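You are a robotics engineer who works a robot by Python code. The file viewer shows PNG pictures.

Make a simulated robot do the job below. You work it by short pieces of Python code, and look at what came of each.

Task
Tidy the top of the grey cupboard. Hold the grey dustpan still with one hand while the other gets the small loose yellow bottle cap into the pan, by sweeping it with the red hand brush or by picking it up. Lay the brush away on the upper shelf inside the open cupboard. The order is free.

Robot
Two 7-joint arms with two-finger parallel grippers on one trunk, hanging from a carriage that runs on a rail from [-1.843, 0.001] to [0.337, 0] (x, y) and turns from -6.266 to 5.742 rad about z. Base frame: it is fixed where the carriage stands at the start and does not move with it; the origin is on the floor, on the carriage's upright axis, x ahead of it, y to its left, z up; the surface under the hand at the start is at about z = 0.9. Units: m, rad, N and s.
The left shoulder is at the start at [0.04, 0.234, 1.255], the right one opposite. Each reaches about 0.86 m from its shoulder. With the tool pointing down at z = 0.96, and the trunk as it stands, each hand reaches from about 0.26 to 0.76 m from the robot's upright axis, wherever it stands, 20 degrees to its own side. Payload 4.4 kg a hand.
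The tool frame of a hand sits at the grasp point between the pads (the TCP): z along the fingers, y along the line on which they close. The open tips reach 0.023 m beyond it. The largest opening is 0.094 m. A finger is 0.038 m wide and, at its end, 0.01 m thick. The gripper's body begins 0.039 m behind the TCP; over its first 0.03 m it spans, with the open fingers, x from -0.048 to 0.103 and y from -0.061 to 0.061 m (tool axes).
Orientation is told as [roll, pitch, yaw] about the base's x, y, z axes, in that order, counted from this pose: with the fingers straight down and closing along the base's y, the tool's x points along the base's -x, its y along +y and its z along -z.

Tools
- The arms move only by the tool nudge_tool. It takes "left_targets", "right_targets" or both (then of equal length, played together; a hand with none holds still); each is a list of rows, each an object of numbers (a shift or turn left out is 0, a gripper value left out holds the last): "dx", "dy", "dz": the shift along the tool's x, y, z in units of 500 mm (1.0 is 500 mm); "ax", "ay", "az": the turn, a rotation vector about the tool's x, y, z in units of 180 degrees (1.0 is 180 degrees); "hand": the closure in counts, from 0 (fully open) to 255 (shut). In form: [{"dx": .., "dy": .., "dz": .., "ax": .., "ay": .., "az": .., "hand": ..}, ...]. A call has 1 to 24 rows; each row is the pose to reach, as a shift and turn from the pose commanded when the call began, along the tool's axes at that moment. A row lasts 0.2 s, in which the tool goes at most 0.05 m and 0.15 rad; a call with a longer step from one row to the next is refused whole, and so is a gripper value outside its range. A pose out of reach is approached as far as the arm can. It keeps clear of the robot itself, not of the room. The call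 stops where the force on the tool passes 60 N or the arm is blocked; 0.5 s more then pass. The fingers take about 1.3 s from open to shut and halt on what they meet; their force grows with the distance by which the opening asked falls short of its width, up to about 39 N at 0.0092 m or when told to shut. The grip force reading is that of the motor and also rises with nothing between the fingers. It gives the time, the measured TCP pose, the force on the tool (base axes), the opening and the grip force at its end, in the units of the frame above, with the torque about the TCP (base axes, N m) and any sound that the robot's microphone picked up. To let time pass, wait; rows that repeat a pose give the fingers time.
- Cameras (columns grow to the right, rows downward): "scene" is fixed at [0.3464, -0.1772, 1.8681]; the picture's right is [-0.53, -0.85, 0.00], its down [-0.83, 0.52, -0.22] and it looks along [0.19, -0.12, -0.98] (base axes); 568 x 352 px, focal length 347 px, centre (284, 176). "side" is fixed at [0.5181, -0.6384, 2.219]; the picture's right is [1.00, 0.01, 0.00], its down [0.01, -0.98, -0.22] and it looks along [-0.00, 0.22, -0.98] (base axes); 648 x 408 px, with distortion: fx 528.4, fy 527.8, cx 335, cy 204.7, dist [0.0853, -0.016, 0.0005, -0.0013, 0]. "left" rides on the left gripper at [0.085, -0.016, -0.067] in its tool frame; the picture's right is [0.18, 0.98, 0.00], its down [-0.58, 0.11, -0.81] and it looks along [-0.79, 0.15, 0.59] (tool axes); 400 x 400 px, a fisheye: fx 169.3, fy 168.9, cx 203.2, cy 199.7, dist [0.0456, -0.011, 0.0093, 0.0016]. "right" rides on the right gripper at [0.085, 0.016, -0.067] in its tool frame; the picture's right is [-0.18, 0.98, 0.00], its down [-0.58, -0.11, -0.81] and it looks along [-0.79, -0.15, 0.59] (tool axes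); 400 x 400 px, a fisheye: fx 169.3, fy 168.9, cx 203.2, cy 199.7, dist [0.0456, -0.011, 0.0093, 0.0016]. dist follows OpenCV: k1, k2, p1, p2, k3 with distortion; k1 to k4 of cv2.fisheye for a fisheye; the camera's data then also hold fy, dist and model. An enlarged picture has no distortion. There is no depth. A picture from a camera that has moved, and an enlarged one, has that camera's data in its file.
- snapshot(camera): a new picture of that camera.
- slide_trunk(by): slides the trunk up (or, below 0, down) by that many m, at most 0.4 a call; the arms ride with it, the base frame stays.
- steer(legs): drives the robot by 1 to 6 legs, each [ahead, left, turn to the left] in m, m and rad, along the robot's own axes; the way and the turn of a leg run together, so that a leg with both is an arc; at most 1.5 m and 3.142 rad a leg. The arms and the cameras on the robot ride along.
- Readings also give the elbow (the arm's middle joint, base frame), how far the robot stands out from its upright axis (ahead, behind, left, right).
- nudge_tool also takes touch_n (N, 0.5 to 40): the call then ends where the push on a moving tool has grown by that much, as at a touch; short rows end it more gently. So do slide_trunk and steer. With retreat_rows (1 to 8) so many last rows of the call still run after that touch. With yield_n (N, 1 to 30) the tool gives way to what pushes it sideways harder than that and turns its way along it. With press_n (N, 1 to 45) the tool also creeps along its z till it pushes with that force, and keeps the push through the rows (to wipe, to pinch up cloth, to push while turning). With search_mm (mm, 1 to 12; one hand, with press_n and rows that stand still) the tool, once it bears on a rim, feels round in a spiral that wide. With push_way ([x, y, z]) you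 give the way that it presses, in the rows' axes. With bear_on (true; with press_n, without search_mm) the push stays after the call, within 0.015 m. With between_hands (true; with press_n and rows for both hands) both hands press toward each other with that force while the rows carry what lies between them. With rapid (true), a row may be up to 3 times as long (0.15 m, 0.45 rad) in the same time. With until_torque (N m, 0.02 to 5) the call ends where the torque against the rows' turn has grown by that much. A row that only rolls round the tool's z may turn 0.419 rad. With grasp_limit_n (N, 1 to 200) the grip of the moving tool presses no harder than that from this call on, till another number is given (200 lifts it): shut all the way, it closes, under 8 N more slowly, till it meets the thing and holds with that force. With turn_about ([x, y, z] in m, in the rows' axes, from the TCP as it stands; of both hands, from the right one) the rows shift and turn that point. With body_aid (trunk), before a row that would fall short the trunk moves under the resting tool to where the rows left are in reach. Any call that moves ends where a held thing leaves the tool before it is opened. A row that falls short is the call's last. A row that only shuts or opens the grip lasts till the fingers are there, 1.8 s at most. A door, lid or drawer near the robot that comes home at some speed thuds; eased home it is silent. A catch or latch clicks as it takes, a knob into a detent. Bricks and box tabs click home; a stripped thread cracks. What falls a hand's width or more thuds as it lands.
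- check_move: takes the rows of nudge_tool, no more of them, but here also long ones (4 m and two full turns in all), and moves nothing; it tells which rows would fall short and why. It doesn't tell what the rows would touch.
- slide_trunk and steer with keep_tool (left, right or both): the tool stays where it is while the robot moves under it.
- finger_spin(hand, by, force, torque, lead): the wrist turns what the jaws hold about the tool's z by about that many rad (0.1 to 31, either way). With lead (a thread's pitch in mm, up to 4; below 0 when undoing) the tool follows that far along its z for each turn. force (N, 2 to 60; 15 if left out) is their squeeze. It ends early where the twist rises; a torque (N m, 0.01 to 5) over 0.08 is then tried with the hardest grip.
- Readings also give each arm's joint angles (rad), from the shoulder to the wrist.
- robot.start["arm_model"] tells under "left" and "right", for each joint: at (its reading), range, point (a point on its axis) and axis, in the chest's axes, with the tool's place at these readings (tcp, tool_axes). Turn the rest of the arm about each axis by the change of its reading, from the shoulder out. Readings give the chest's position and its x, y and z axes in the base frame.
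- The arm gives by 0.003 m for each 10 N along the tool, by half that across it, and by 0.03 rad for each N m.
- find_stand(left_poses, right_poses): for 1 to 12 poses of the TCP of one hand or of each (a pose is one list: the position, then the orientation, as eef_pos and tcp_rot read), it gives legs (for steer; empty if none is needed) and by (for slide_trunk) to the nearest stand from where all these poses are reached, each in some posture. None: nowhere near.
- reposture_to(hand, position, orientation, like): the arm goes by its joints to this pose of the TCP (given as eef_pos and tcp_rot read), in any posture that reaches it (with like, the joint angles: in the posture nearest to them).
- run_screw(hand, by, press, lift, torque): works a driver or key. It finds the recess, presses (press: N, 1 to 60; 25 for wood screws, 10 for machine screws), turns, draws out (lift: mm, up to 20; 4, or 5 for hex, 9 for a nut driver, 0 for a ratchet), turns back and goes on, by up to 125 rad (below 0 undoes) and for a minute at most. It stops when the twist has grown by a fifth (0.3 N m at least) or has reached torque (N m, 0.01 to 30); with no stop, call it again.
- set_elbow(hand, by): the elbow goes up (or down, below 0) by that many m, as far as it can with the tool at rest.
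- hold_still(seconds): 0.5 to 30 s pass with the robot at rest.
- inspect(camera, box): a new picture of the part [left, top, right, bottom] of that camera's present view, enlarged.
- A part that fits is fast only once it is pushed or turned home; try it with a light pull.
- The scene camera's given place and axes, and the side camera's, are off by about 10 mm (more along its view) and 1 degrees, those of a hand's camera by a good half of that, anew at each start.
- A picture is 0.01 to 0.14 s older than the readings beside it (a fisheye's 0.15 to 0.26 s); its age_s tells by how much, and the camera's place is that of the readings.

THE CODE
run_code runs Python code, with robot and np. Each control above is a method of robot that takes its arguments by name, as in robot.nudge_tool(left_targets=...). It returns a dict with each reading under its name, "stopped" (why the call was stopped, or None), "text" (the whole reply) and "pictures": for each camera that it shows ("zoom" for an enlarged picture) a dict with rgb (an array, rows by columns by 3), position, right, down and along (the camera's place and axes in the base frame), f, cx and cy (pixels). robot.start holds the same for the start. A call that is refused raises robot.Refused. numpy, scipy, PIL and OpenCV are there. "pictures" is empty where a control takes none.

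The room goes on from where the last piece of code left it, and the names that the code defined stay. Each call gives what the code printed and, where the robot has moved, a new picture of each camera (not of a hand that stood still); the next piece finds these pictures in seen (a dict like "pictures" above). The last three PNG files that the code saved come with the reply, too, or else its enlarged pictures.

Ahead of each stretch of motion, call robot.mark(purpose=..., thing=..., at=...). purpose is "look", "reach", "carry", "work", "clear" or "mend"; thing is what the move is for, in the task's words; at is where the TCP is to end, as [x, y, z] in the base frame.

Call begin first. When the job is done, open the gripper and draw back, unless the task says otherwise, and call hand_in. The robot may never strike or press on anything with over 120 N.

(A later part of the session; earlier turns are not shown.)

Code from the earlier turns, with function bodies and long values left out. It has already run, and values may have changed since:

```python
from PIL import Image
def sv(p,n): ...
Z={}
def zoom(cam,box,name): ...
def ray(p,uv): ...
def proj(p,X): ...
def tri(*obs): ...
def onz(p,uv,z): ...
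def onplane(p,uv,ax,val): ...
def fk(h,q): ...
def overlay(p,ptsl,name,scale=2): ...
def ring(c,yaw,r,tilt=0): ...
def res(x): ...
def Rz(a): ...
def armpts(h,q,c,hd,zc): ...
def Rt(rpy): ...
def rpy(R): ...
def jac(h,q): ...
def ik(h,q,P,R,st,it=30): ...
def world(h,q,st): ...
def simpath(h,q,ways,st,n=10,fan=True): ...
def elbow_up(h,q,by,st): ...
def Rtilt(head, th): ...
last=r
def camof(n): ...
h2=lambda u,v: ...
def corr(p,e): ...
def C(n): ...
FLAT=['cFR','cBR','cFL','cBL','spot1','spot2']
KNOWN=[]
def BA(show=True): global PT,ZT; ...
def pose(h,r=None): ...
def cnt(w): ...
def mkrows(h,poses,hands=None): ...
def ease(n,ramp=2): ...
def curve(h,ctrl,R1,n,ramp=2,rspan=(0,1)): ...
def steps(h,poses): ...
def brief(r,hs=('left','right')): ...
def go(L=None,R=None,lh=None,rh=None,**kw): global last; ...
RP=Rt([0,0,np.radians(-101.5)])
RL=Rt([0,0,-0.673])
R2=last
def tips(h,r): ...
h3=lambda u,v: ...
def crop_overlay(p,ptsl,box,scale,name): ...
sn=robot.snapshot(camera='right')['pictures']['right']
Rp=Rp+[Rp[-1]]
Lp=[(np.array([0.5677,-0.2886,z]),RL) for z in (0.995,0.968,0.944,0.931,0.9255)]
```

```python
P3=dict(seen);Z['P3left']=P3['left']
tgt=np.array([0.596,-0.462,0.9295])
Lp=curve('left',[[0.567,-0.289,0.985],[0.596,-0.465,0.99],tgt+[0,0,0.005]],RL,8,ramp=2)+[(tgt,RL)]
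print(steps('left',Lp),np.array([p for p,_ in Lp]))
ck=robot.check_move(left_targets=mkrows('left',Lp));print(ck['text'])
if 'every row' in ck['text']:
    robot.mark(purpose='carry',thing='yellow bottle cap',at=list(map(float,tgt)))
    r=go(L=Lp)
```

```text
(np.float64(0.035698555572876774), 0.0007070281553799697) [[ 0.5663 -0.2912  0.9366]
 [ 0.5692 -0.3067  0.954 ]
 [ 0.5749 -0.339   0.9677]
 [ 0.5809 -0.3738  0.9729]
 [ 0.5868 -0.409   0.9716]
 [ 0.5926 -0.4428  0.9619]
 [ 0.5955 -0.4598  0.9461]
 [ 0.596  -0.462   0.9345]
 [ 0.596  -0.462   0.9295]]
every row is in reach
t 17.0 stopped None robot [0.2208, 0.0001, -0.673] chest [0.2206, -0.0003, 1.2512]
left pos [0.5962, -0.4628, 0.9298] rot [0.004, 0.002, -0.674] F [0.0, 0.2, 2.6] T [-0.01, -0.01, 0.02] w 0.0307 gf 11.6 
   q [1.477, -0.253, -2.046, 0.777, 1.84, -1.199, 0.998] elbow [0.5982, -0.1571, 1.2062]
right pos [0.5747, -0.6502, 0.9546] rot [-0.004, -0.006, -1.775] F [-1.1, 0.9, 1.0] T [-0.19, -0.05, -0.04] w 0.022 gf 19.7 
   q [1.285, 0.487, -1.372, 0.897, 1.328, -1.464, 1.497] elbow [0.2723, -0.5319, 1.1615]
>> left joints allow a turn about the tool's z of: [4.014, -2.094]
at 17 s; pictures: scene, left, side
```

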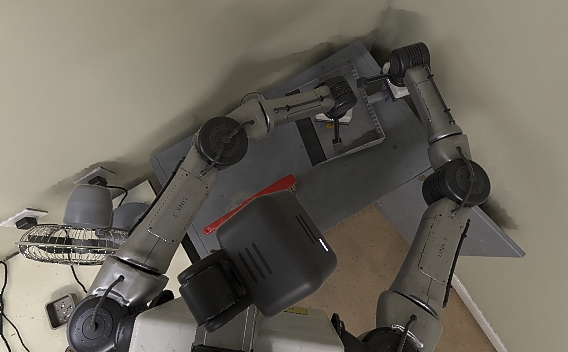

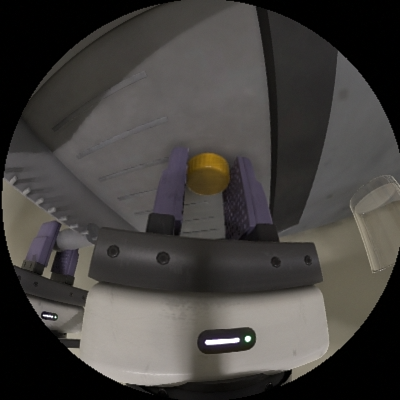

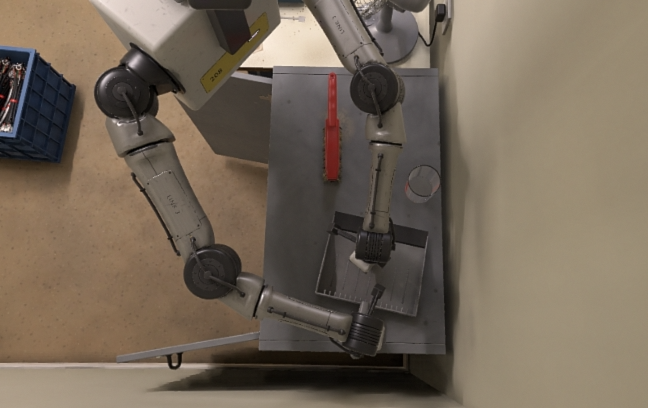

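```python
def stand(r=None):
    r=r or last;return (r['chest position'][0],r['robot x, y, heading'][2],r['chest position'][2])
st=stand()
for P,yaw in (([0.62,-0.22,1.32],-0.673),([0.60,-0.20,1.32],-0.9),([0.64,-0.26,1.32],-0.673)):
    ql=simpath('left',np.array(last['left_joint angles']),[([0.596,-0.45,1.0],RL),(P,Rt([0,0,yaw]))],st)
    print('  later',world('left',ql,(-0.2,0,0.93))[0],world('left',ql,(-0.2,0,0.93))[2][3])
th=np.radians(50)
RB=Rtilt(np.pi/2,th)
qb=simpath('right',np.array(last['right_joint angles']),[([0.575,-0.65,1.02],RP),([0.504,-0.25,1.02],RB),([0.504,-0.228,0.958],RB),([0.504,-0.228,1.02],RB),([0.25,-0.5,1.03],Rtilt(np.radians(30),th))],st)
st2=(-0.2,0,0.95);print(world('right',qb,st2)[0],world('right',qb,st2)[1][:,2])
for zs in (0.46,0.6):
  for hf in (60,35):
    print(zs,hf);simpath('right',qb,[([0.22,-0.37,zs+0.11],Rtilt(np.radians(65),th)),([0.46,-0.36,zs+0.058],Rtilt(np.radians(hf),th))],st2,fan=False)
```

```text
left [ 0.596 -0.45   1.   ] q [ 1.63 -0.17 -2.    0.99  1.87 -1.24  1.09] err 0.0001 elbow [ 0.627 -0.139  1.259] wrist [ 0.596 -0.45   1.162] fan 0.158
left [ 0.62 -0.22  1.32] q [ 2.24  0.47 -1.78  1.76  2.17 -1.58  1.23] err 0.0001 elbow [0.703 0.096 1.462] wrist [ 0.62  -0.22   1.482] fan 0.169
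  later [0.2494 0.0769 0.9988] [0.1172 0.3754 1.1409]
left [ 0.596 -0.45   1.   ] q [ 1.63 -0.17 -2.    0.99  1.87 -1.24  1.09] err 0.0001 elbow [ 0.627 -0.139  1.259] wrist [ 0.596 -0.45   1.162] fan 0.158
left [ 0.6  -0.2   1.32] q [ 2.24  0.5  -1.73  1.85  2.18 -1.58  1.08] err 0.0001 elbow [0.706 0.109 1.461] wrist [ 0.6   -0.2    1.482] fan 0.168
  later [0.2213 0.0801 0.9988] [0.1116 0.3874 1.1399]
left [ 0.596 -0.45   1.   ] q [ 1.63 -0.17 -2.    0.99  1.87 -1.24  1.09] err 0.0001 elbow [ 0.627 -0.139  1.259] wrist [ 0.596 -0.45   1.162] fan 0.158
left [ 0.64 -0.26  1.32] q [ 2.2   0.38 -1.79  1.59  2.15 -1.6   1.16] err 0.0000 elbow [0.698 0.061 1.456] wrist [ 0.64  -0.26   1.482] fan 0.170
  later [0.29   0.0581 0.9988] [0.1352 0.3449 1.1346]
right [ 0.575 -0.65   1.02 ] q [ 1.37  0.52 -1.35  0.97  1.36 -1.57  1.53] err 0.0001 elbow [ 0.266 -0.542  1.189] wrist [ 0.575 -0.65   1.182] fan 0.563
right [ 0.504 -0.25   1.02 ] q [ 0.95  0.56 -1.16  1.94  1.84 -1.32  2.1 ] err 0.0001 elbow [ 0.215 -0.517  1.067] wrist [ 0.504 -0.374  1.124] fan 0.374
right [ 0.504 -0.228  0.958] q [ 0.86  0.52 -1.23  1.89  1.74 -1.25  2.04] err 0.0001 elbow [ 0.213 -0.498  1.038] wrist [ 0.504 -0.352  1.062] fan 0.359
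right [ 0.504 -0.228  1.02 ] q [ 0.95  0.52 -1.18  1.97  1.8  -1.29  2.16] err 0.0000 elbow [ 0.225 -0.511  1.063] wrist [ 0.504 -0.352  1.124] fan 0.352
right [ 0.25 -0.5   1.03] q [ 0.5   1.76 -1.02  2.2   2.45 -0.56  1.7 ] err 0.0001 elbow [-0.132 -0.495  1.298] wrist [ 0.142 -0.562  1.134] fan 0.563
[ 0.1347 -0.3727  0.7288] [ 0.28    0.713  -0.6428]
0.46 60
right [ 0.22 -0.37  0.57] q [ 0.44  1.3  -1.05  1.76  2.22 -0.56  1.72] err 0.0000 elbow [-0.092 -0.588  0.843] wrist [ 0.168 -0.482  0.674] 
right [ 0.46  -0.36   0.518] q [ 0.89  0.59 -1.03  0.59  2.13 -0.98  1.54] err 0.0001 elbow [ 0.104 -0.42   0.757] wrist [ 0.398 -0.467  0.622] 
0.46 35
right [ 0.22 -0.37  0.57] q [ 0.44  1.3  -1.05  1.76  2.22 -0.56  1.72] err 0.0000 elbow [-0.092 -0.588  0.843] wrist [ 0.168 -0.482  0.674] 
right [ 0.46  -0.36   0.518] q [ 0.83  0.75 -1.18  1.    1.93 -0.44  2.19] err 0.0000 elbow [ 0.064 -0.468  0.76 ] wrist [ 0.358 -0.431  0.622] 
0.6 60
right [ 0.22 -0.37  0.71] q [ 0.52  1.5  -0.88  2.    2.16 -0.67  2.02] err 0.0000 elbow [-0.117 -0.606  0.916] wrist [ 0.168 -0.482  0.814] 
right [ 0.46  -0.36   0.658] q [ 0.92  0.8  -0.91  1.08  1.89 -1.03  1.99] err 0.0000 elbow [ 0.073 -0.486  0.797] wrist [ 0.398 -0.467  0.762] 
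0.6 35
right [ 0.22 -0.37  0.71] q [ 0.52  1.5  -0.88  2.    2.16 -0.67  2.02] err 0.0000 elbow [-0.117 -0.606  0.916] wrist [ 0.168 -0.482  0.814] 
right [ 0.46  -0.36   0.658] q [ 0.87  0.9  -0.98  1.35  1.51 -0.66  2.7 ] err 0.0000 elbow [ 0.044 -0.513  0.801] wrist [ 0.358 -0.431  0.762]
at 17 s; pictures: none, as the robot has not moved
```

```python
robot.mark(purpose='clear',thing='yellow bottle cap',at=[0.62,-0.22,1.32])
p0,Rc=pose('left')
Lp=[(p0,Rc)]+curve('left',[[0.596,-0.455,1.06],[0.62,-0.22,1.32]],RL,12)
print(steps('left',Lp))
r=go(L=Lp,lh=[cnt(0.056)]+[None]*12)
zoom('side',[300,200,450,370],'s5')
```

```text
(np.float64(0.046671559879290905), 0.0004583447719784776)
t 20.6 stopped None robot [0.2208, 0.0001, -0.673] chest [0.2211, -0.0013, 1.2508]
left pos [0.621, -0.2194, 1.3195] rot [-0.003, 0.003, -0.672] F [0.2, 0.0, -0.3] T [0.01, -0.02, 0.0] w 0.0558 gf 0.1 
   q [2.26, 0.471, -1.805, 1.763, 2.187, -1.559, 1.216] elbow [0.6975, 0.097, 1.4668]
right pos [0.5747, -0.65, 0.9546] rot [-0.002, -0.006, -1.775] F [-1.0, -0.2, -0.3] T [-0.02, -0.13, 0.04] w 0.022 gf 19.1 
   q [1.285, 0.489, -1.372, 0.899, 1.328, -1.464, 1.497] elbow [0.272, -0.5303, 1.1575]
>> left joints allow a turn about the tool's z of: [4.363, -2.269]
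s5 2.43 times; it has an f, cx and cy of its own (411, 648, 3)
at 21 s; pictures: scene, left, side, s5.png
```

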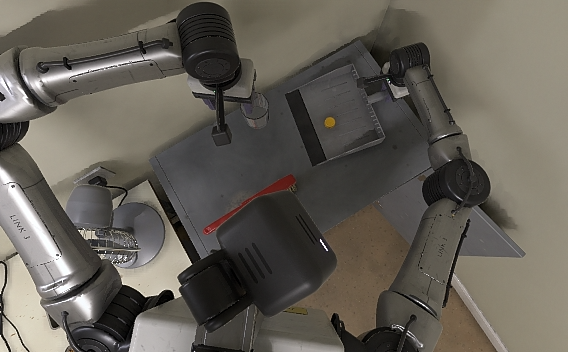

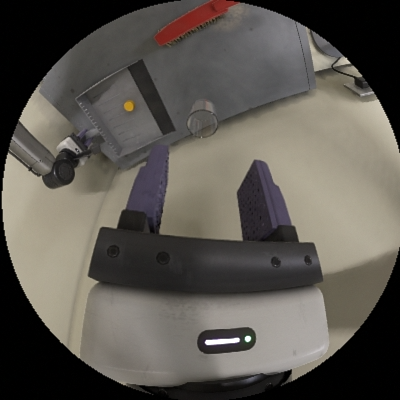

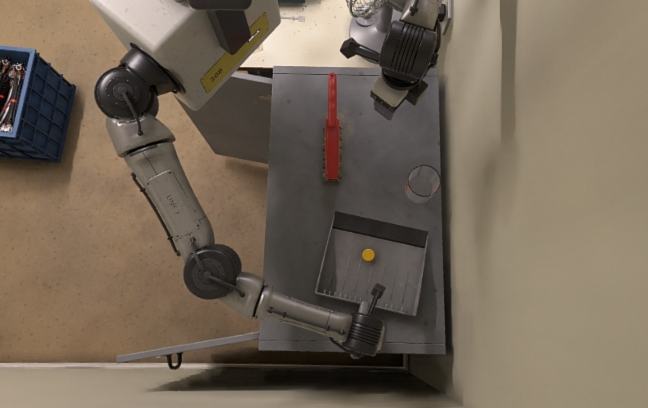

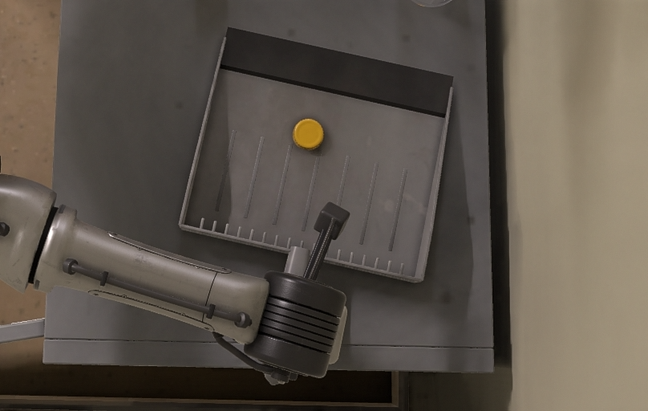

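```python
RB=Rtilt(np.radians(90.6),th)
p0,Rc=pose('right')
Rp=curve('right',[[0.575,-0.65,1.09],[0.505,-0.33,1.06],[0.5034,-0.243,1.003]],RB,13,rspan=(0.07,0.95))
print(steps('right',Rp),np.array([p for p,_ in Rp]))
ck=robot.check_move(right_targets=mkrows('right',Rp));print(ck['text'])
if 'every row' in ck['text']:
    robot.mark(purpose='clear',thing='grey dustpan',at=list(map(float,p0)))
    go(R=[(p0,Rc)],rh=[cnt(0.05)])
    robot.mark(purpose='reach',thing='red hand brush',at=[0.5034,-0.228,0.958])
    r=go(R=Rp,rh=[cnt(0.07)]+[None]*12)
```

```text
(np.float64(0.042422090252713665), 0.09324812973766984) [[ 0.5745 -0.6488  0.9687]
 [ 0.5723 -0.6383  0.9947]
 [ 0.5658 -0.6075  1.0225]
 [ 0.5578 -0.5692  1.0385]
 [ 0.5495 -0.5285  1.047 ]
 [ 0.5413 -0.487   1.0507]
 [ 0.5333 -0.4454  1.0507]
 [ 0.5256 -0.4037  1.0478]
 [ 0.5184 -0.3623  1.0421]
 [ 0.5118 -0.3213  1.0335]
 [ 0.5064 -0.2811  1.0213]
 [ 0.504  -0.2552  1.0101]
 [ 0.5034 -0.243   1.003 ]]
every row is in reach
t 21.6 stopped None robot [0.2208, 0.0001, -0.673] chest [0.221, -0.0014, 1.2508]
left pos [0.6209, -0.2197, 1.3193] rot [-0.002, 0.005, -0.672] F [0.5, 0.4, 0.2] T [-0.01, -0.02, -0.02] w 0.0558 gf 0.0 
   q [2.258, 0.469, -1.805, 1.763, 2.187, -1.56, 1.216] elbow [0.7004, 0.0962, 1.4635]
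right pos [0.5747, -0.6503, 0.9545] rot [-0.005, -0.005, -1.772] F [0.4, 0.1, -0.4] T [-0.04, 0.03, 0.01] w 0.05 gf 0.1 
   q [1.285, 0.485, -1.372, 0.892, 1.33, -1.466, 1.494] elbow [0.2721, -0.5317, 1.1613]
>> right joints allow a turn about the tool's z of: [1.571, -4.363]
t 24.7 stopped None robot [0.2208, 0.0001, -0.673] chest [0.2211, -0.0014, 1.251]
left pos [0.621, -0.2198, 1.3193] rot [-0.002, 0.005, -0.672] F [-0.1, -0.4, 0.3] T [0.04, -0.03, 0.0] w 0.0558 gf 0.1 
   q [2.258, 0.469, -1.805, 1.763, 2.187, -1.56, 1.216] elbow [0.7006, 0.1005, 1.4655]
right pos [0.5044, -0.2434, 1.0033] rot [-0.005, 0.874, -1.568] F [0.1, -0.3, 0.1] T [0.0, 0.01, 0.02] w 0.0696 gf 0.1 
   q [0.93, 0.543, -1.185, 1.922, 1.815, -1.302, 2.084] elbow [0.2146, -0.5116, 1.061]
>> right joints allow a turn about the tool's z of: [1.571, -5.061]
at 25 s; pictures: scene, right, side
```

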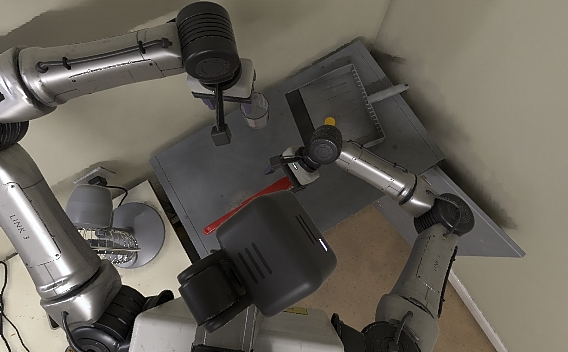

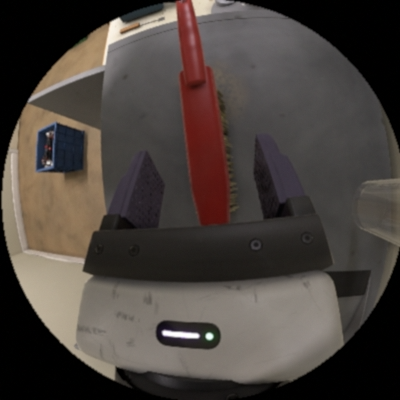

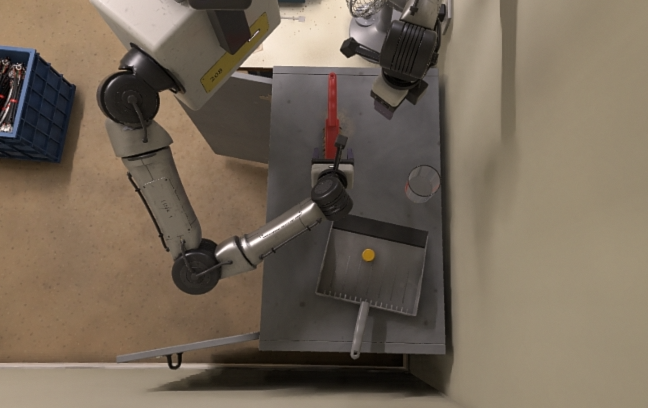

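```python
P4=dict(seen);R4=last;Z['P4right']=P4['right']
ys=np.linspace(-0.279,-0.125,16)
out=np.array([[0.5039-0.0105*(y+0.279)+s*0.0175,y,0.953] for y in ys for s in (-1,1)])
crop_overlay(C('P4right'),[tips('right',R4),np.array(list(PT.values())),out],[100,0,320,240],5,'q.png')
overlay(C('P3left'),[np.array(list(PT.values())),out],'p3.png',2)
zoom('scene',[255,115,355,205],'c5')
print('corner a',tri((C('P3left'),(98,120)),(C('P2left'),h3(502,193))))
print('corner b',tri((C('P3left'),(160,180)),(C('P2left'),h3(562,277))))
```

```text
c5 3.91 times; it has an f, cx and cy of its own (352, 568, 3)
corner a (array([ 0.4933, -0.2796,  0.9524]), array([0.0001, 0.0001]))
corner b (array([ 0.5176, -0.2778,  0.955 ]), array([0.0009, 0.0009]))
at 25 s; pictures: q.png, p3.png, c5.png
```

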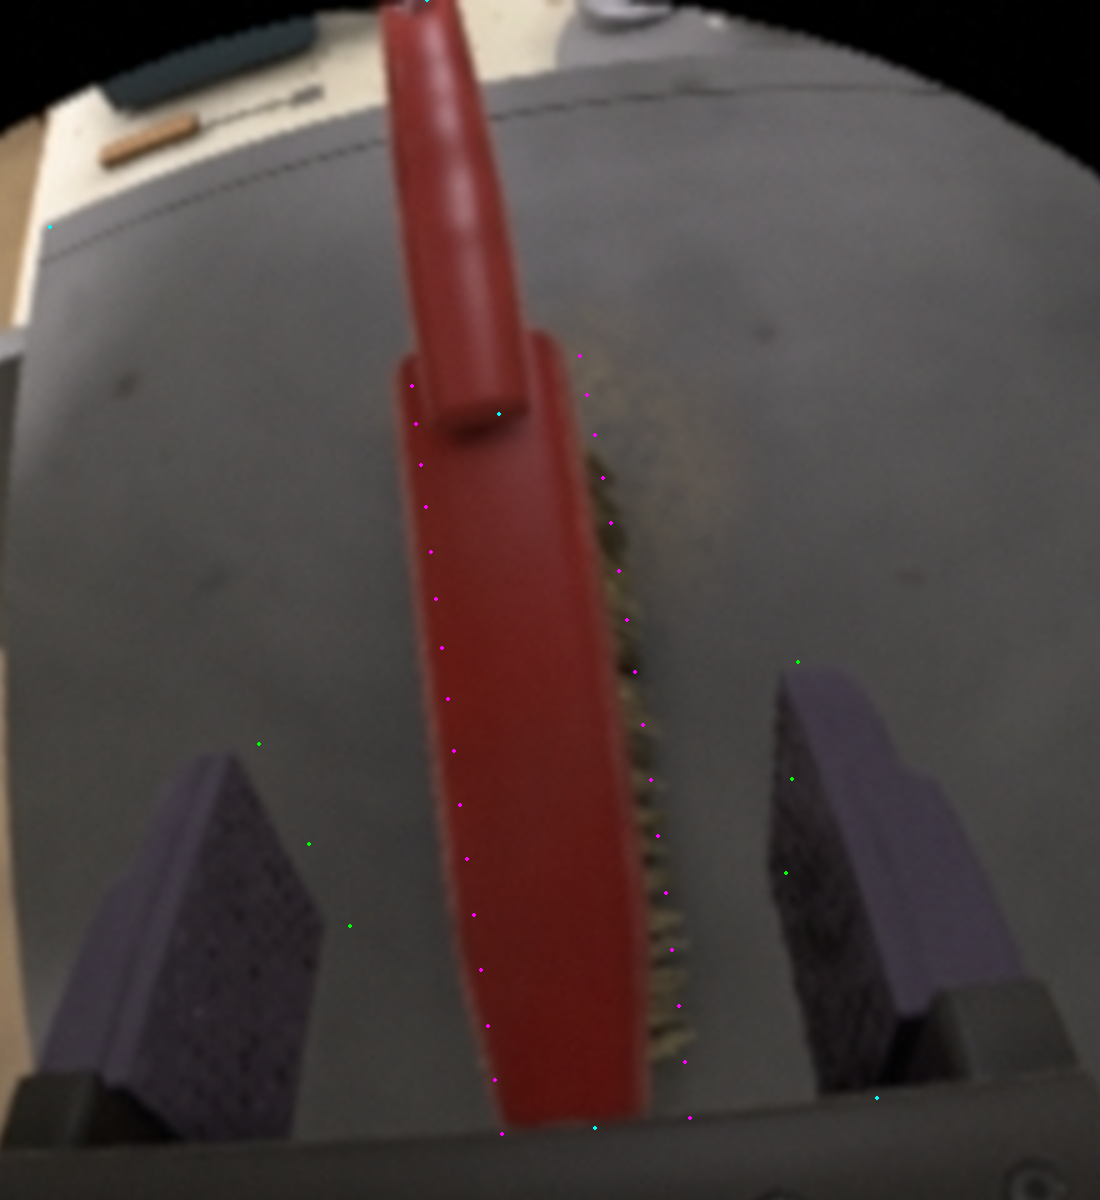

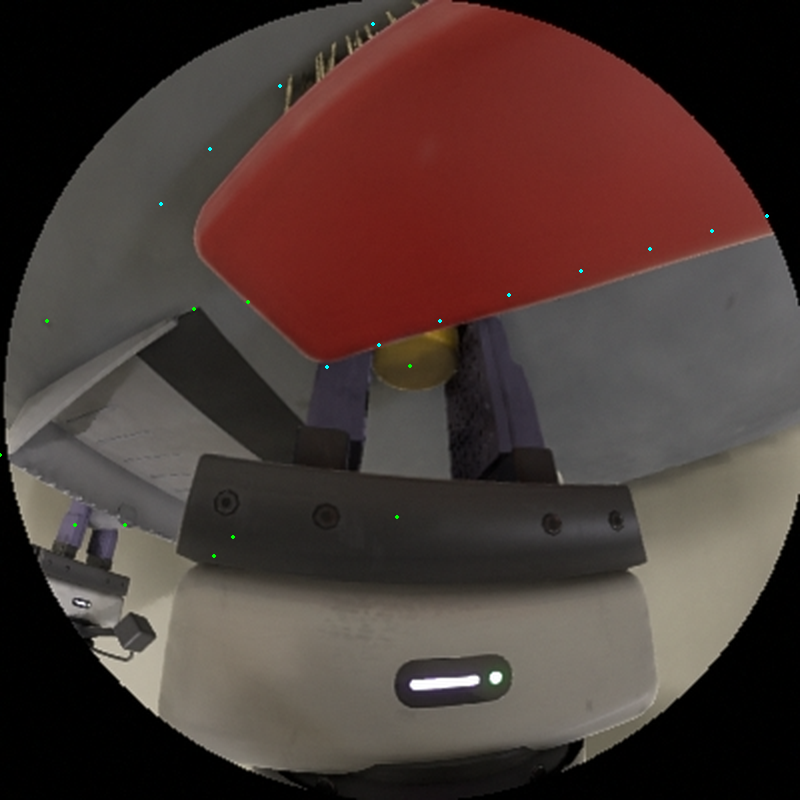

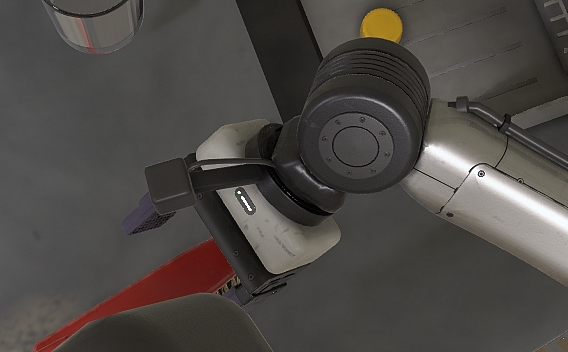

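```python
G=np.array([0.5034,-0.229,0.958])
robot.mark(purpose='reach',thing='red hand brush',at=list(map(float,G)))
Rp=curve('right',[G],RB,4,ramp=2)
r=go(R=Rp+[Rp[-1]],rh=[None]*4+[255],grasp_limit_n=35)
```

```text
t 27.3 stopped None robot [0.2208, 0.0001, -0.673] chest [0.2211, -0.0014, 1.251]
left pos [0.6209, -0.2197, 1.3193] rot [-0.002, 0.005, -0.672] F [1.0, -0.6, -0.2] T [0.0, -0.02, 0.01] w 0.0558 gf 0.1 
   q [2.258, 0.469, -1.805, 1.763, 2.187, -1.56, 1.216] elbow [0.7006, 0.1005, 1.4655]
right pos [0.5013, -0.2283, 0.9573] rot [-0.004, 0.874, -1.558] F [0.2, 0.1, -0.1] T [-0.01, -0.02, -0.03] w 0.0359 gf 35.0 
   q [0.864, 0.52, -1.229, 1.881, 1.752, -1.265, 2.025] elbow [0.2121, -0.4972, 1.038]
>> right joints allow a turn about the tool's z of: [1.047, -5.061]
at 27 s; pictures: scene, right, side
```

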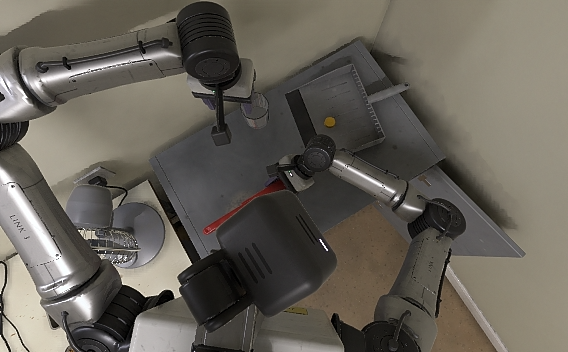

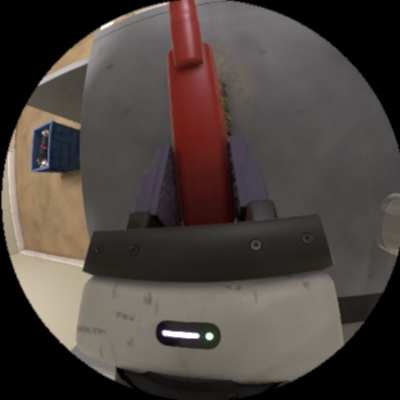

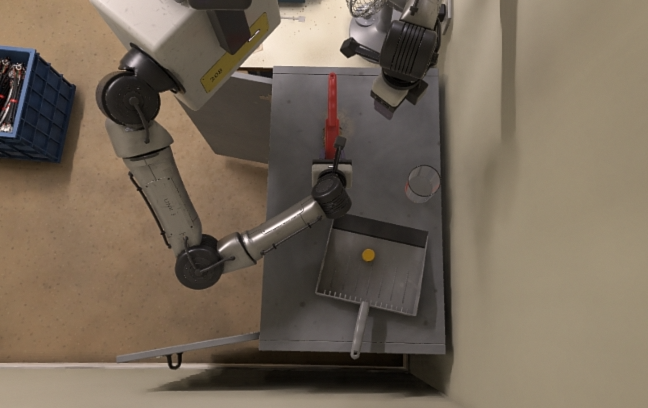

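```python
Z['Gright']=seen['right'];pg,Rg=pose('right')
BR=np.array([[0.5039-0.0105*(y+0.279)+s*w,y,z] for y,w,z in [(-0.285,0.026,0.899),(-0.125,0.026,0.899),(-0.279,0.012,0.955),(-0.12,0.018,0.955),(-0.002,0.011,0.974)] for s in(-1,1)])
BRT=(BR-pg)@Rg
def Rh(deg): return Rz(np.radians(deg-90.6))@RB
Rp=curve('right',[[0.5,-0.228,1.05],[0.40,-0.35,1.04],[0.269,-0.5,1.03]],Rh(29.4),13,rspan=(0.1,1))
print(steps('right',Rp))
ck=robot.check_move(right_targets=mkrows('right',Rp));print(ck['text'])
if 'every row' in ck['text']:
    robot.mark(purpose='carry',thing='red hand brush',at=[0.15,-0.36,1.03])
    r=go(R=Rp);Z['P5right']=r['pictures']['right'];sv(r['pictures']['right'],'p5.png')
    if not r['stopped'] and r['right_gripper_width']>0.03:
        last=robot.steer(legs=[[-0.4048,-0.1416,0.673]]);brief(last)
```

```text
(np.float64(0.03594679947204389), 0.10843790625402466)
every row is in reach
t 30.3 stopped None robot [0.2208, 0.0001, -0.673] chest [0.2209, -0.0013, 1.251]
left pos [0.6208, -0.2196, 1.3192] rot [-0.002, 0.005, -0.672] F [0.2, -1.2, 0.1] T [0.03, 0.01, -0.03] w 0.0558 gf 0.2 
   q [2.258, 0.469, -1.805, 1.763, 2.187, -1.56, 1.216] elbow [0.7006, 0.1005, 1.4655]
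right pos [0.2675, -0.5013, 1.0299] rot [0.009, 0.869, -2.625] F [-0.1, 1.3, -2.8] T [-0.07, 0.09, -0.02] w 0.0359 gf 34.9 
   q [0.499, 1.709, -0.976, 2.199, 2.339, -0.557, 1.841] elbow [-0.1256, -0.5007, 1.2808]
>> right joints allow a turn about the tool's z of: [1.571, -4.887]
Traceback (most recent call last):
  File "code27", line 11, in <module>
    r=go(R=Rp);Z['P5right']=r['pictures']['right'];sv(r['pictures']['right'],'p5.png')
                            ~~~~~~~~~~~~~^^^^^^^^^
KeyError: 'right'
at 30 s; pictures: scene, right, side
```

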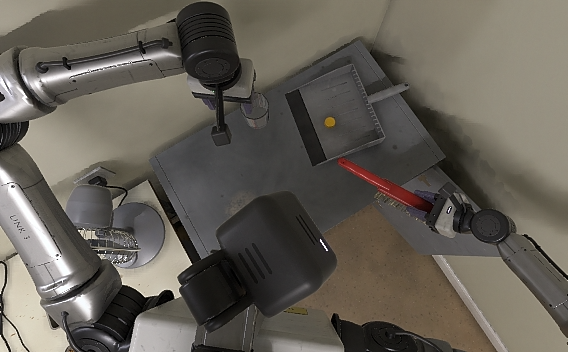

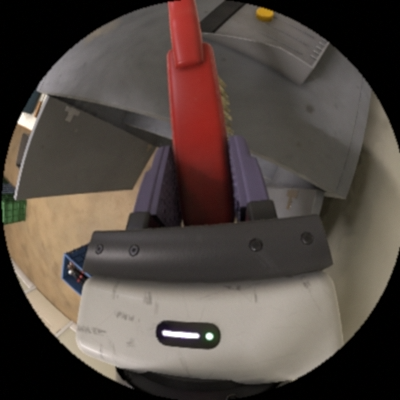

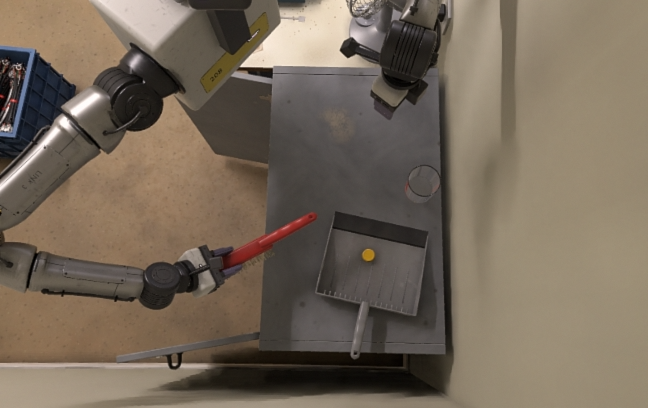

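```python
Z['P5right']=seen['right']
last=robot.steer(legs=[[-0.4048,-0.1416,0.673]]);brief(last)
```

```text
t 33.4 stopped None robot [-0.2071, -0.0002, 0.01] chest [-0.2085, 0.0004, 1.2504]
left pos [0.2409, 0.083, 1.3191] rot [-0.001, 0.004, 0.008] F [-0.5, 0.0, -0.3] T [-0.01, 0.01, 0.01] w 0.0558 gf 0.0 
   q [2.258, 0.469, -1.805, 1.763, 2.187, -1.56, 1.216] elbow [0.1004, 0.381, 1.4662]
right pos [0.1465, -0.3578, 1.0306] rot [0.002, 0.874, -1.947] F [0.2, -0.6, -2.5] T [-0.1, 0.05, 0.02] w 0.0359 gf 34.8 
   q [0.501, 1.707, -0.976, 2.199, 2.344, -0.56, 1.84] elbow [-0.1581, -0.6121, 1.2792]
at 33 s; pictures: scene, right, left, side
```

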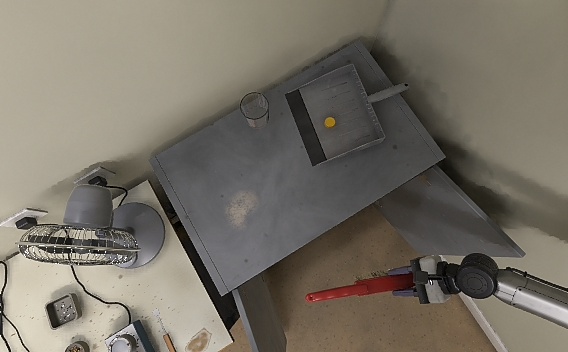

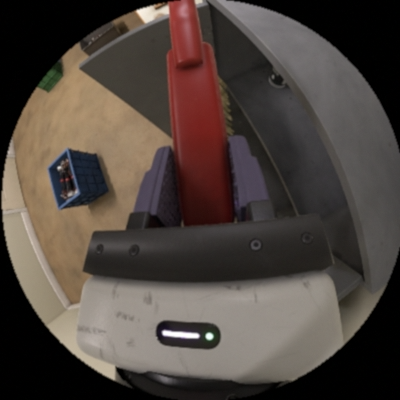

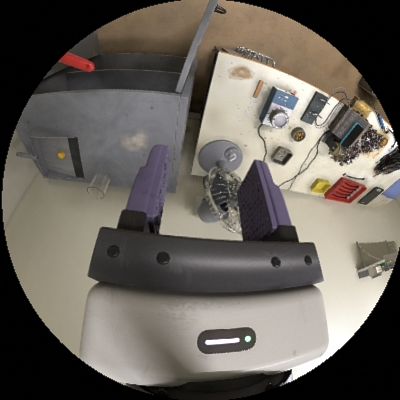

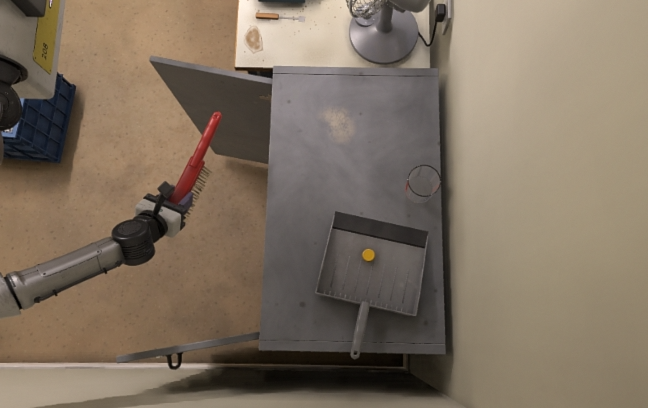

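```python
P6=dict(seen);R6=last
for k in P6: Z['P6'+k]=P6[k]
def bright(p,g=0.6):
    q=dict(p);q['rgb']=(255*(np.asarray(p['rgb'])/255.)**g).astype(np.uint8);return q
overlay(bright(C('P6right')),[np.array([PT[k] for k in FLAT])],'a.png',3)
zoom('right',[255,60,300,105],'r6');overlay(bright(Z['r6']),[],'b.png',2)
crop_overlay(bright(C('P6left')),[np.array([PT[k] for k in FLAT])],[10,0,240,200],5,'c.png')
import os;os.remove('r6.png')
```

```text
r6 4.29 times; it has an f, cx and cy of its own (400, 400, 3)
at 33 s; pictures: a.png, b.png, c.png
```

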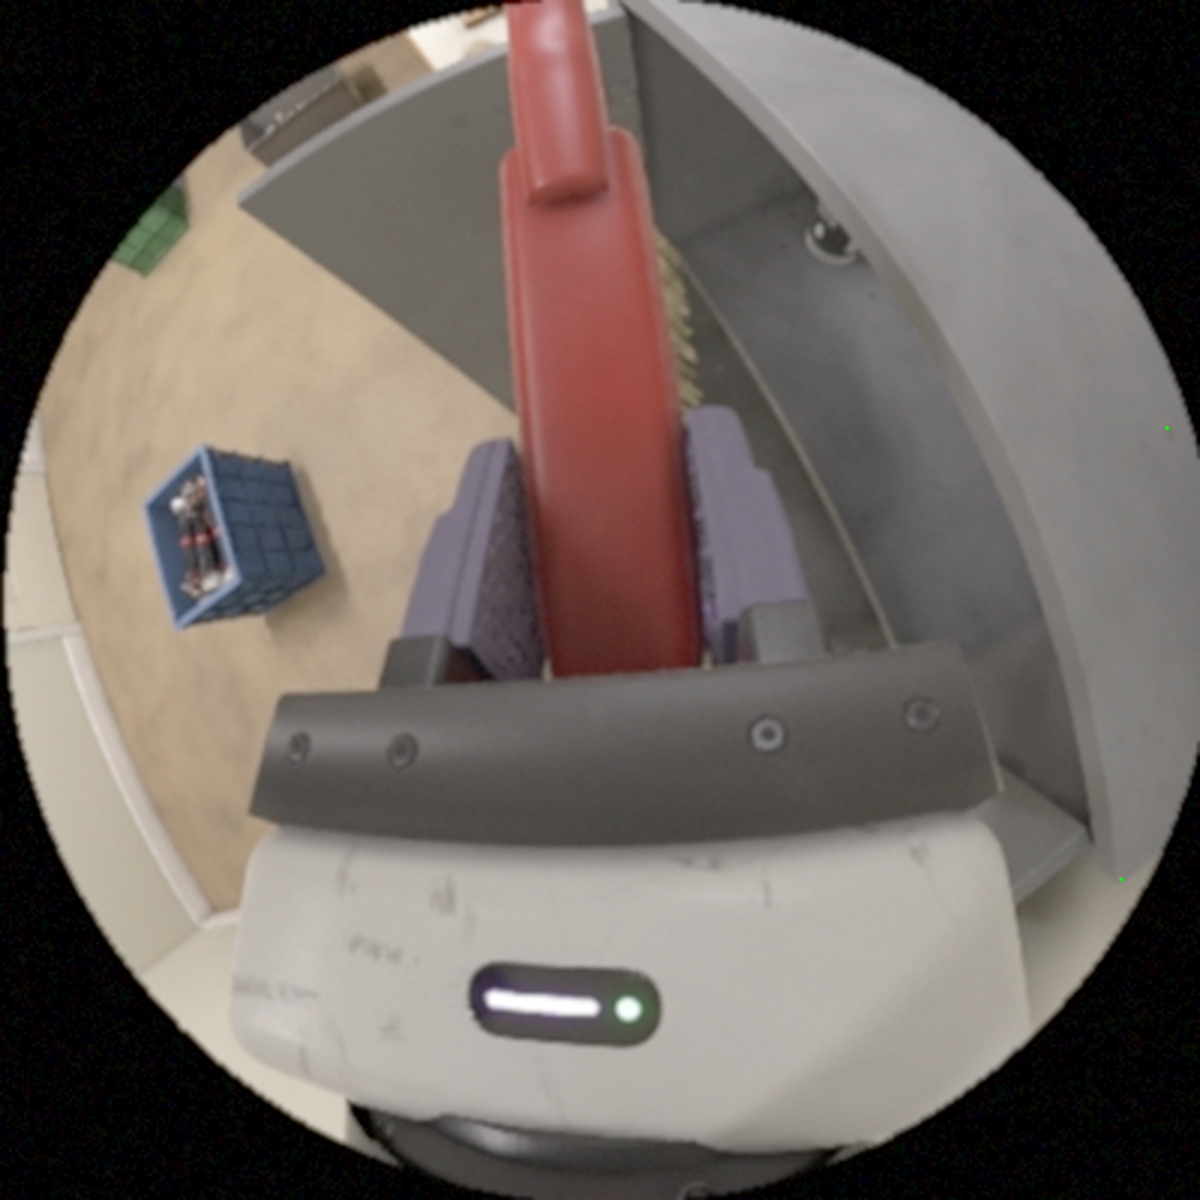

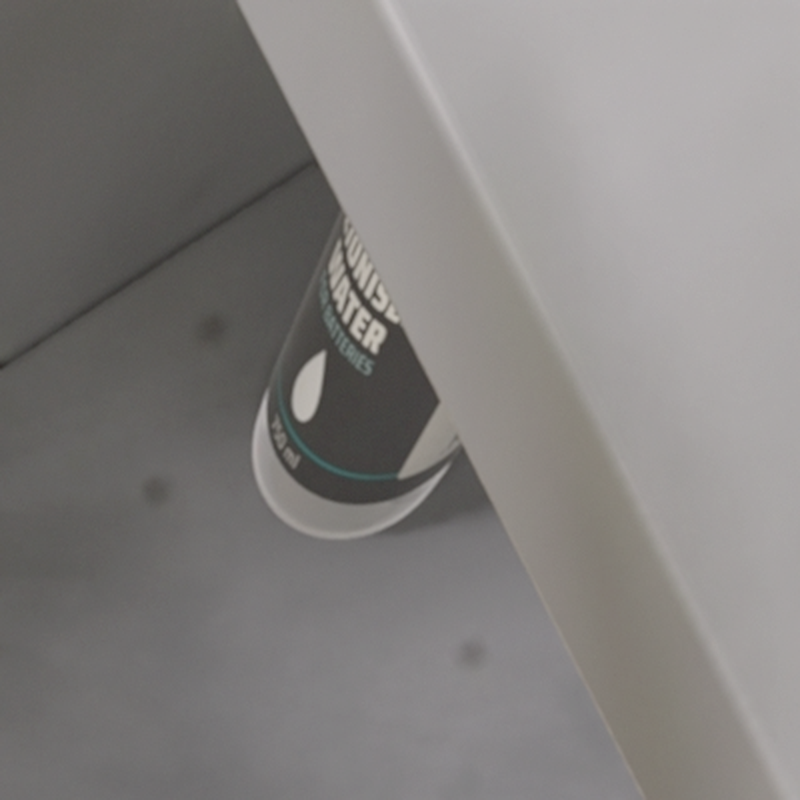

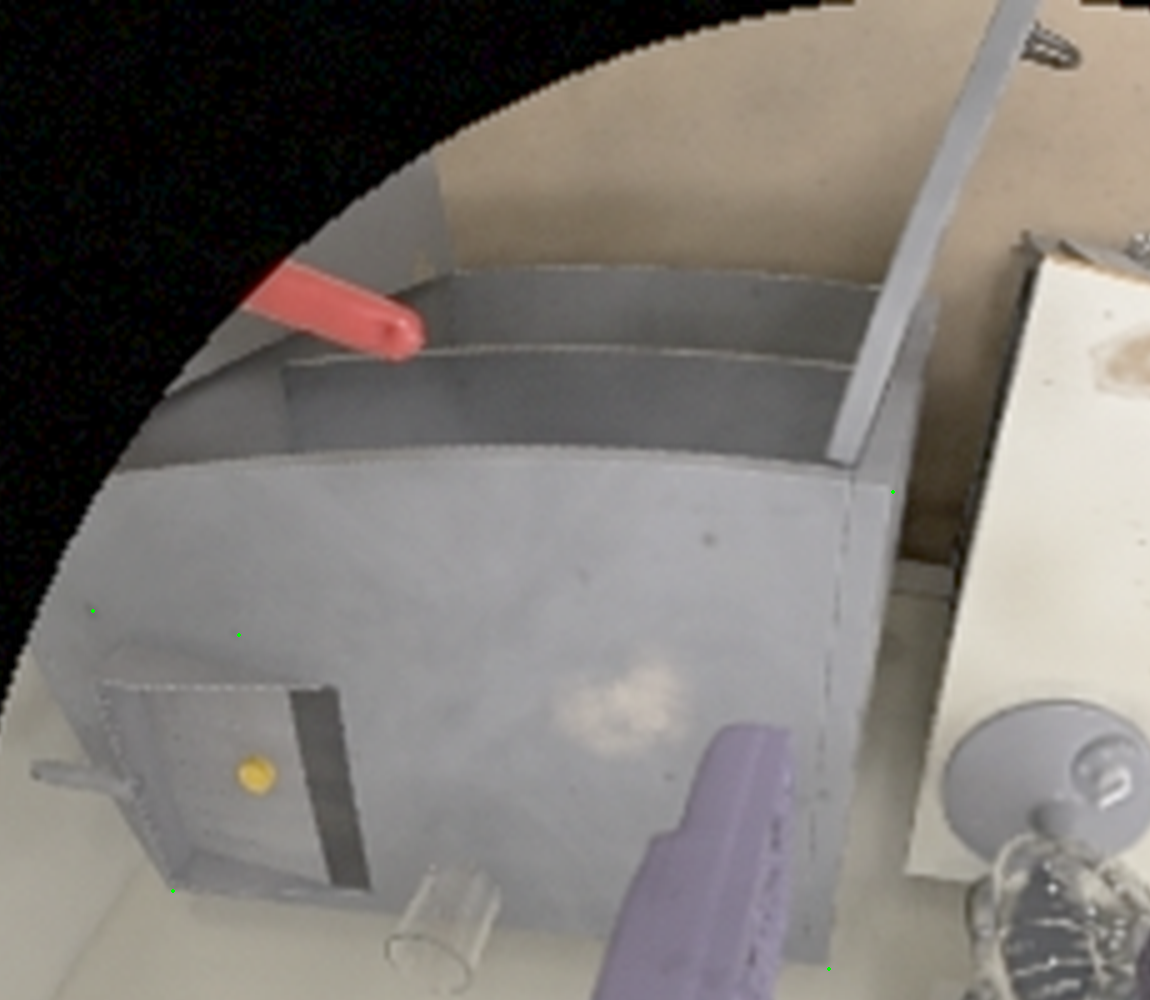

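```python
pr=C('P6right');pl=C('P6left')
print('inner faces',onz(C('s2'),(45,337),0.899),onz(C('s1'),(127,39),0.899))
print('L cam right corner',onplane(pl,(283/5+10-.5,367/5-.5),1,-0.666), 'floor',onplane(pl,(453/5+10-.5,272/5-.5),1,-0.666))
print('R cam right junction',onplane(pr,h3(1040,622),1,-0.666),onplane(pr,h3(975,652),1,-0.666))
print('R cam left junction',onplane(C('r6'),h2(0,367),1,0.027),onplane(C('r6'),h2(313,161),1,0.027))
for z in (0.46,0.48,0.5,0.52):
    print(z,'edge R',[onz(pr,h3(*uv),z)[:2] for uv in [(690,275),(800,452),(890,635)]],'L',onz(pl,(600/5+9.5,347/5-.5),z)[:2],'r4',onz(C('r4'),(196,0),z)[:2],'bottle',onz(C('r6'),h2(357,430),z)[:2])
print('left door edge',tri((pr,h3(240,197)),(C('P6side'),(151,57))))
print('right door edge',tri((C('P6scene'),(525,255)),(C('P6side'),(117,358))))
print('crate top',tri((pr,h3(205,447)),(C('Sside'),(33,48))))
```

```text
inner faces [ 0.3351 -0.6682  0.899 ] [0.3392 0.0313 0.899 ]
L cam right corner [ 0.3638 -0.666   0.4809] floor [ 0.3333 -0.666   0.0641]
R cam right junction [ 0.5577 -0.666   0.529 ] [ 0.4624 -0.666   0.4933]
R cam left junction [0.476  0.027  0.4869] [0.6089 0.027  0.4849]
0.46 edge R [array([ 0.3704, -0.0141]), array([ 0.3669, -0.3136]), array([ 0.3658, -0.5916])] L [ 0.3662 -0.2831] r4 [ 0.3649 -0.1909] bottle [ 0.5952 -0.0592]
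0.48 edge R [array([ 0.364 , -0.0244]), array([ 0.3606, -0.3151]), array([ 0.3596, -0.5848])] L [ 0.3617 -0.2755] r4 [ 0.3603 -0.2   ] bottle [ 0.5821 -0.0682]
0.5 edge R [array([ 0.3577, -0.0348]), array([ 0.3544, -0.3166]), array([ 0.3534, -0.5781])] L [ 0.3572 -0.2679] r4 [ 0.3557 -0.209 ] bottle [ 0.5691 -0.0773]
0.52 edge R [array([ 0.3513, -0.0452]), array([ 0.3481, -0.3181]), array([ 0.3472, -0.5713])] L [ 0.3527 -0.2603] r4 [ 0.351 -0.218] bottle [ 0.556  -0.0863]
left door edge (array([-0.0008,  0.0856,  0.8715]), array([0.001, 0.001]))
right door edge (array([-0.0027, -0.7116,  0.8902]), array([0.0014, 0.0014]))
crate top (array([-0.668 ,  0.4145,  0.2971]), array([0.0002, 0.0002]))
at 33 s; pictures: none, as the robot has not moved
```

```python
robot.mark(purpose='carry',thing='red hand brush',at=[0.147,-0.358,0.70])
last=robot.slide_trunk(by=-0.33);brief(last)
```

```text
t 38.0 stopped None robot [-0.2074, -0.0002, 0.01] chest [-0.2077, 0.0005, 0.9205]
left pos [0.2401, 0.0834, 0.9897] rot [-0.001, 0.004, 0.008] F [0.2, -0.1, -0.7] T [0.01, -0.02, 0.0] w 0.0558 gf 0.1 
   q [2.26, 0.468, -1.806, 1.761, 2.189, -1.559, 1.215] elbow [0.1003, 0.3801, 1.1385]
right pos [0.1464, -0.3587, 0.7014] rot [0.002, 0.874, -1.947] F [0.6, -0.2, -3.1] T [-0.08, 0.06, 0.04] w 0.0359 gf 35.0 
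   q [0.515, 1.707, -0.988, 2.199, 2.344, -0.564, 1.841] elbow [-0.1607, -0.6072, 0.9528]
at 38 s; pictures: scene, right, left, side
```

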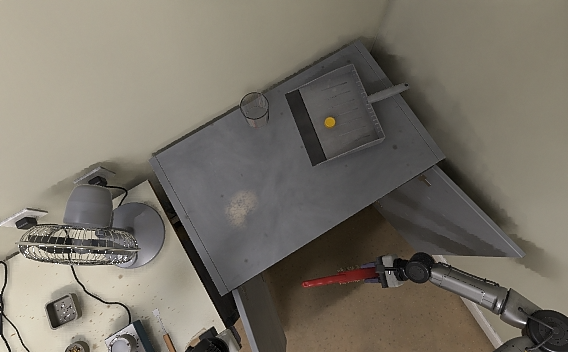

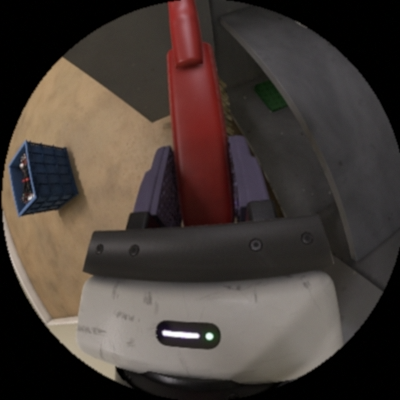

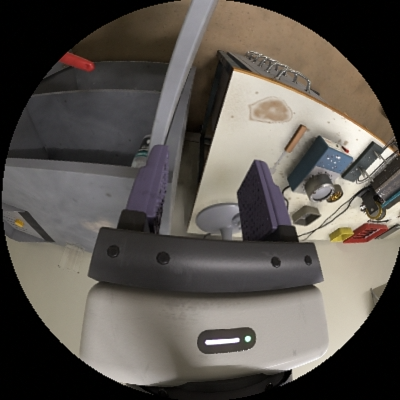

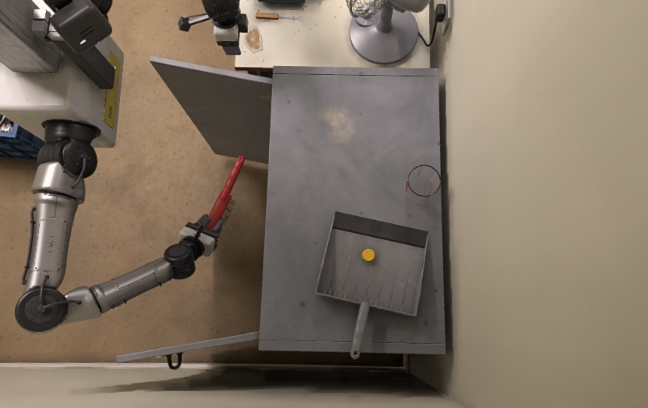

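```python
P7=dict(seen)
for k in P7: Z['P7'+k]=P7[k]
zs=0.485;T=np.array([0.462,-0.40,zs+0.0583]);RF=Rh(45)
foot=BRT@RF.T+T;print(foot)
edge=np.array([[0.36,y,zs] for y in np.linspace(-0.667,0.03,30)]+[[x,y,zs] for x in np.linspace(0.36,0.77,20) for y in(-0.667,0.03)]+[[0.77,y,zs] for y in np.linspace(-0.667,0.03,30)])
overlay(bright(C('P7right')),[edge,foot],'a.png',3)
crop_overlay(bright(C('P7left')),[edge,foot],[0,20,220,220],5,'c.png')
st=stand()
Rp=curve('right',[[0.27,-0.385,0.61],T+[0,0,0.035]],RF,11)
print(steps('right',Rp))
q=simpath('right',np.array(last['right_joint angles']),Rp+[(T,RF),(T+[-0.03,-0.03,0.05],RF),([0.2,-0.42,0.66],RF)],st,n=3,fan=False)
print(robot.check_move(right_targets=mkrows('right',Rp+[(T-[0,0,0.02],RF)]))['text'])
```

```text
[[ 0.4051 -0.4229  0.485 ]
 [ 0.4413 -0.4602  0.4851]
 [ 0.5188 -0.3103  0.4848]
 [ 0.555  -0.3477  0.4849]
 [ 0.419  -0.4285  0.541 ]
 [ 0.4357 -0.4458  0.5411]
 [ 0.5279 -0.3124  0.5408]
 [ 0.553  -0.3382  0.5409]
 [ 0.6167 -0.2344  0.5597]
 [ 0.632  -0.2502  0.5597]]
(np.float64(0.03828142817588525), 0.045296188355118304)
right [ 0.1566 -0.3608  0.694 ] q [ 0.51  1.68 -0.98  2.17  2.32 -0.57  1.86] err 0.0001 elbow [-0.153 -0.609  0.941] wrist [ 0.109 -0.476  0.798] 
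right [ 0.1775 -0.3649  0.68  ] q [ 0.5   1.61 -0.96  2.1   2.26 -0.57  1.92] err 0.0000 elbow [-0.141 -0.609  0.92 ] wrist [ 0.126 -0.478  0.784] 
right [ 0.2101 -0.3707  0.6607] q [ 0.52  1.51 -0.95  2.    2.18 -0.59  1.99] err 0.0000 elbow [-0.122 -0.606  0.888] wrist [ 0.154 -0.482  0.765] 
right [ 0.2438 -0.3761  0.6435] q [ 0.55  1.41 -0.94  1.89  2.11 -0.62  2.05] err 0.0000 elbow [-0.102 -0.599  0.859] wrist [ 0.183 -0.484  0.748] 
right [ 0.2786 -0.3811  0.6283] q [ 0.59  1.32 -0.95  1.77  2.05 -0.65  2.09] err 0.0000 elbow [-0.081 -0.589  0.832] wrist [ 0.213 -0.486  0.732] 
right [ 0.3142 -0.3856  0.615 ] q [ 0.64  1.23 -0.96  1.65  2.01 -0.68  2.12] err 0.0000 elbow [-0.058 -0.577  0.81 ] wrist [ 0.244 -0.488  0.719] 
right [ 0.3505 -0.3897  0.6034] q [ 0.69  1.13 -0.96  1.52  1.97 -0.7   2.13] err 0.0000 elbow [-0.032 -0.561  0.791] wrist [ 0.275 -0.489  0.707] 
right [ 0.3873 -0.3935  0.5935] q [ 0.75  1.04 -0.97  1.37  1.94 -0.73  2.13] err 0.0000 elbow [-0.005 -0.542  0.776] wrist [ 0.308 -0.489  0.698] 
right [ 0.4245 -0.3969  0.5852] q [ 0.81  0.94 -0.98  1.21  1.93 -0.75  2.11] err 0.0000 elbow [ 0.024 -0.519  0.765] wrist [ 0.341 -0.489  0.689] 
right [ 0.4495 -0.399   0.5804] q [ 0.85  0.87 -0.98  1.09  1.92 -0.77  2.08] err 0.0000 elbow [ 0.045 -0.501  0.76 ] wrist [ 0.363 -0.488  0.685] 
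right [ 0.462  -0.4     0.5783] q [ 0.87  0.83 -0.97  1.02  1.92 -0.78  2.07] err 0.0000 elbow [ 0.056 -0.491  0.759] wrist [ 0.374 -0.488  0.682] 
right [ 0.462  -0.4     0.5433] q [ 0.84  0.77 -0.95  0.92  1.95 -0.78  1.96] err 0.0000 elbow [ 0.062 -0.475  0.742] wrist [ 0.374 -0.488  0.647] 
right [ 0.432  -0.43    0.5933] q [ 0.82  0.94 -0.95  1.13  1.95 -0.79  2.08] err 0.0000 elbow [ 0.026 -0.521  0.77 ] wrist [ 0.344 -0.518  0.697] 
right [ 0.2  -0.42  0.66] q [ 0.45  1.66 -1.    2.05  2.25 -0.3   2.08] err 0.0000 elbow [-0.149 -0.609  0.933] wrist [ 0.112 -0.508  0.764] 
every row is in reach
at 38 s; pictures: scene, side, a.png, c.png
```

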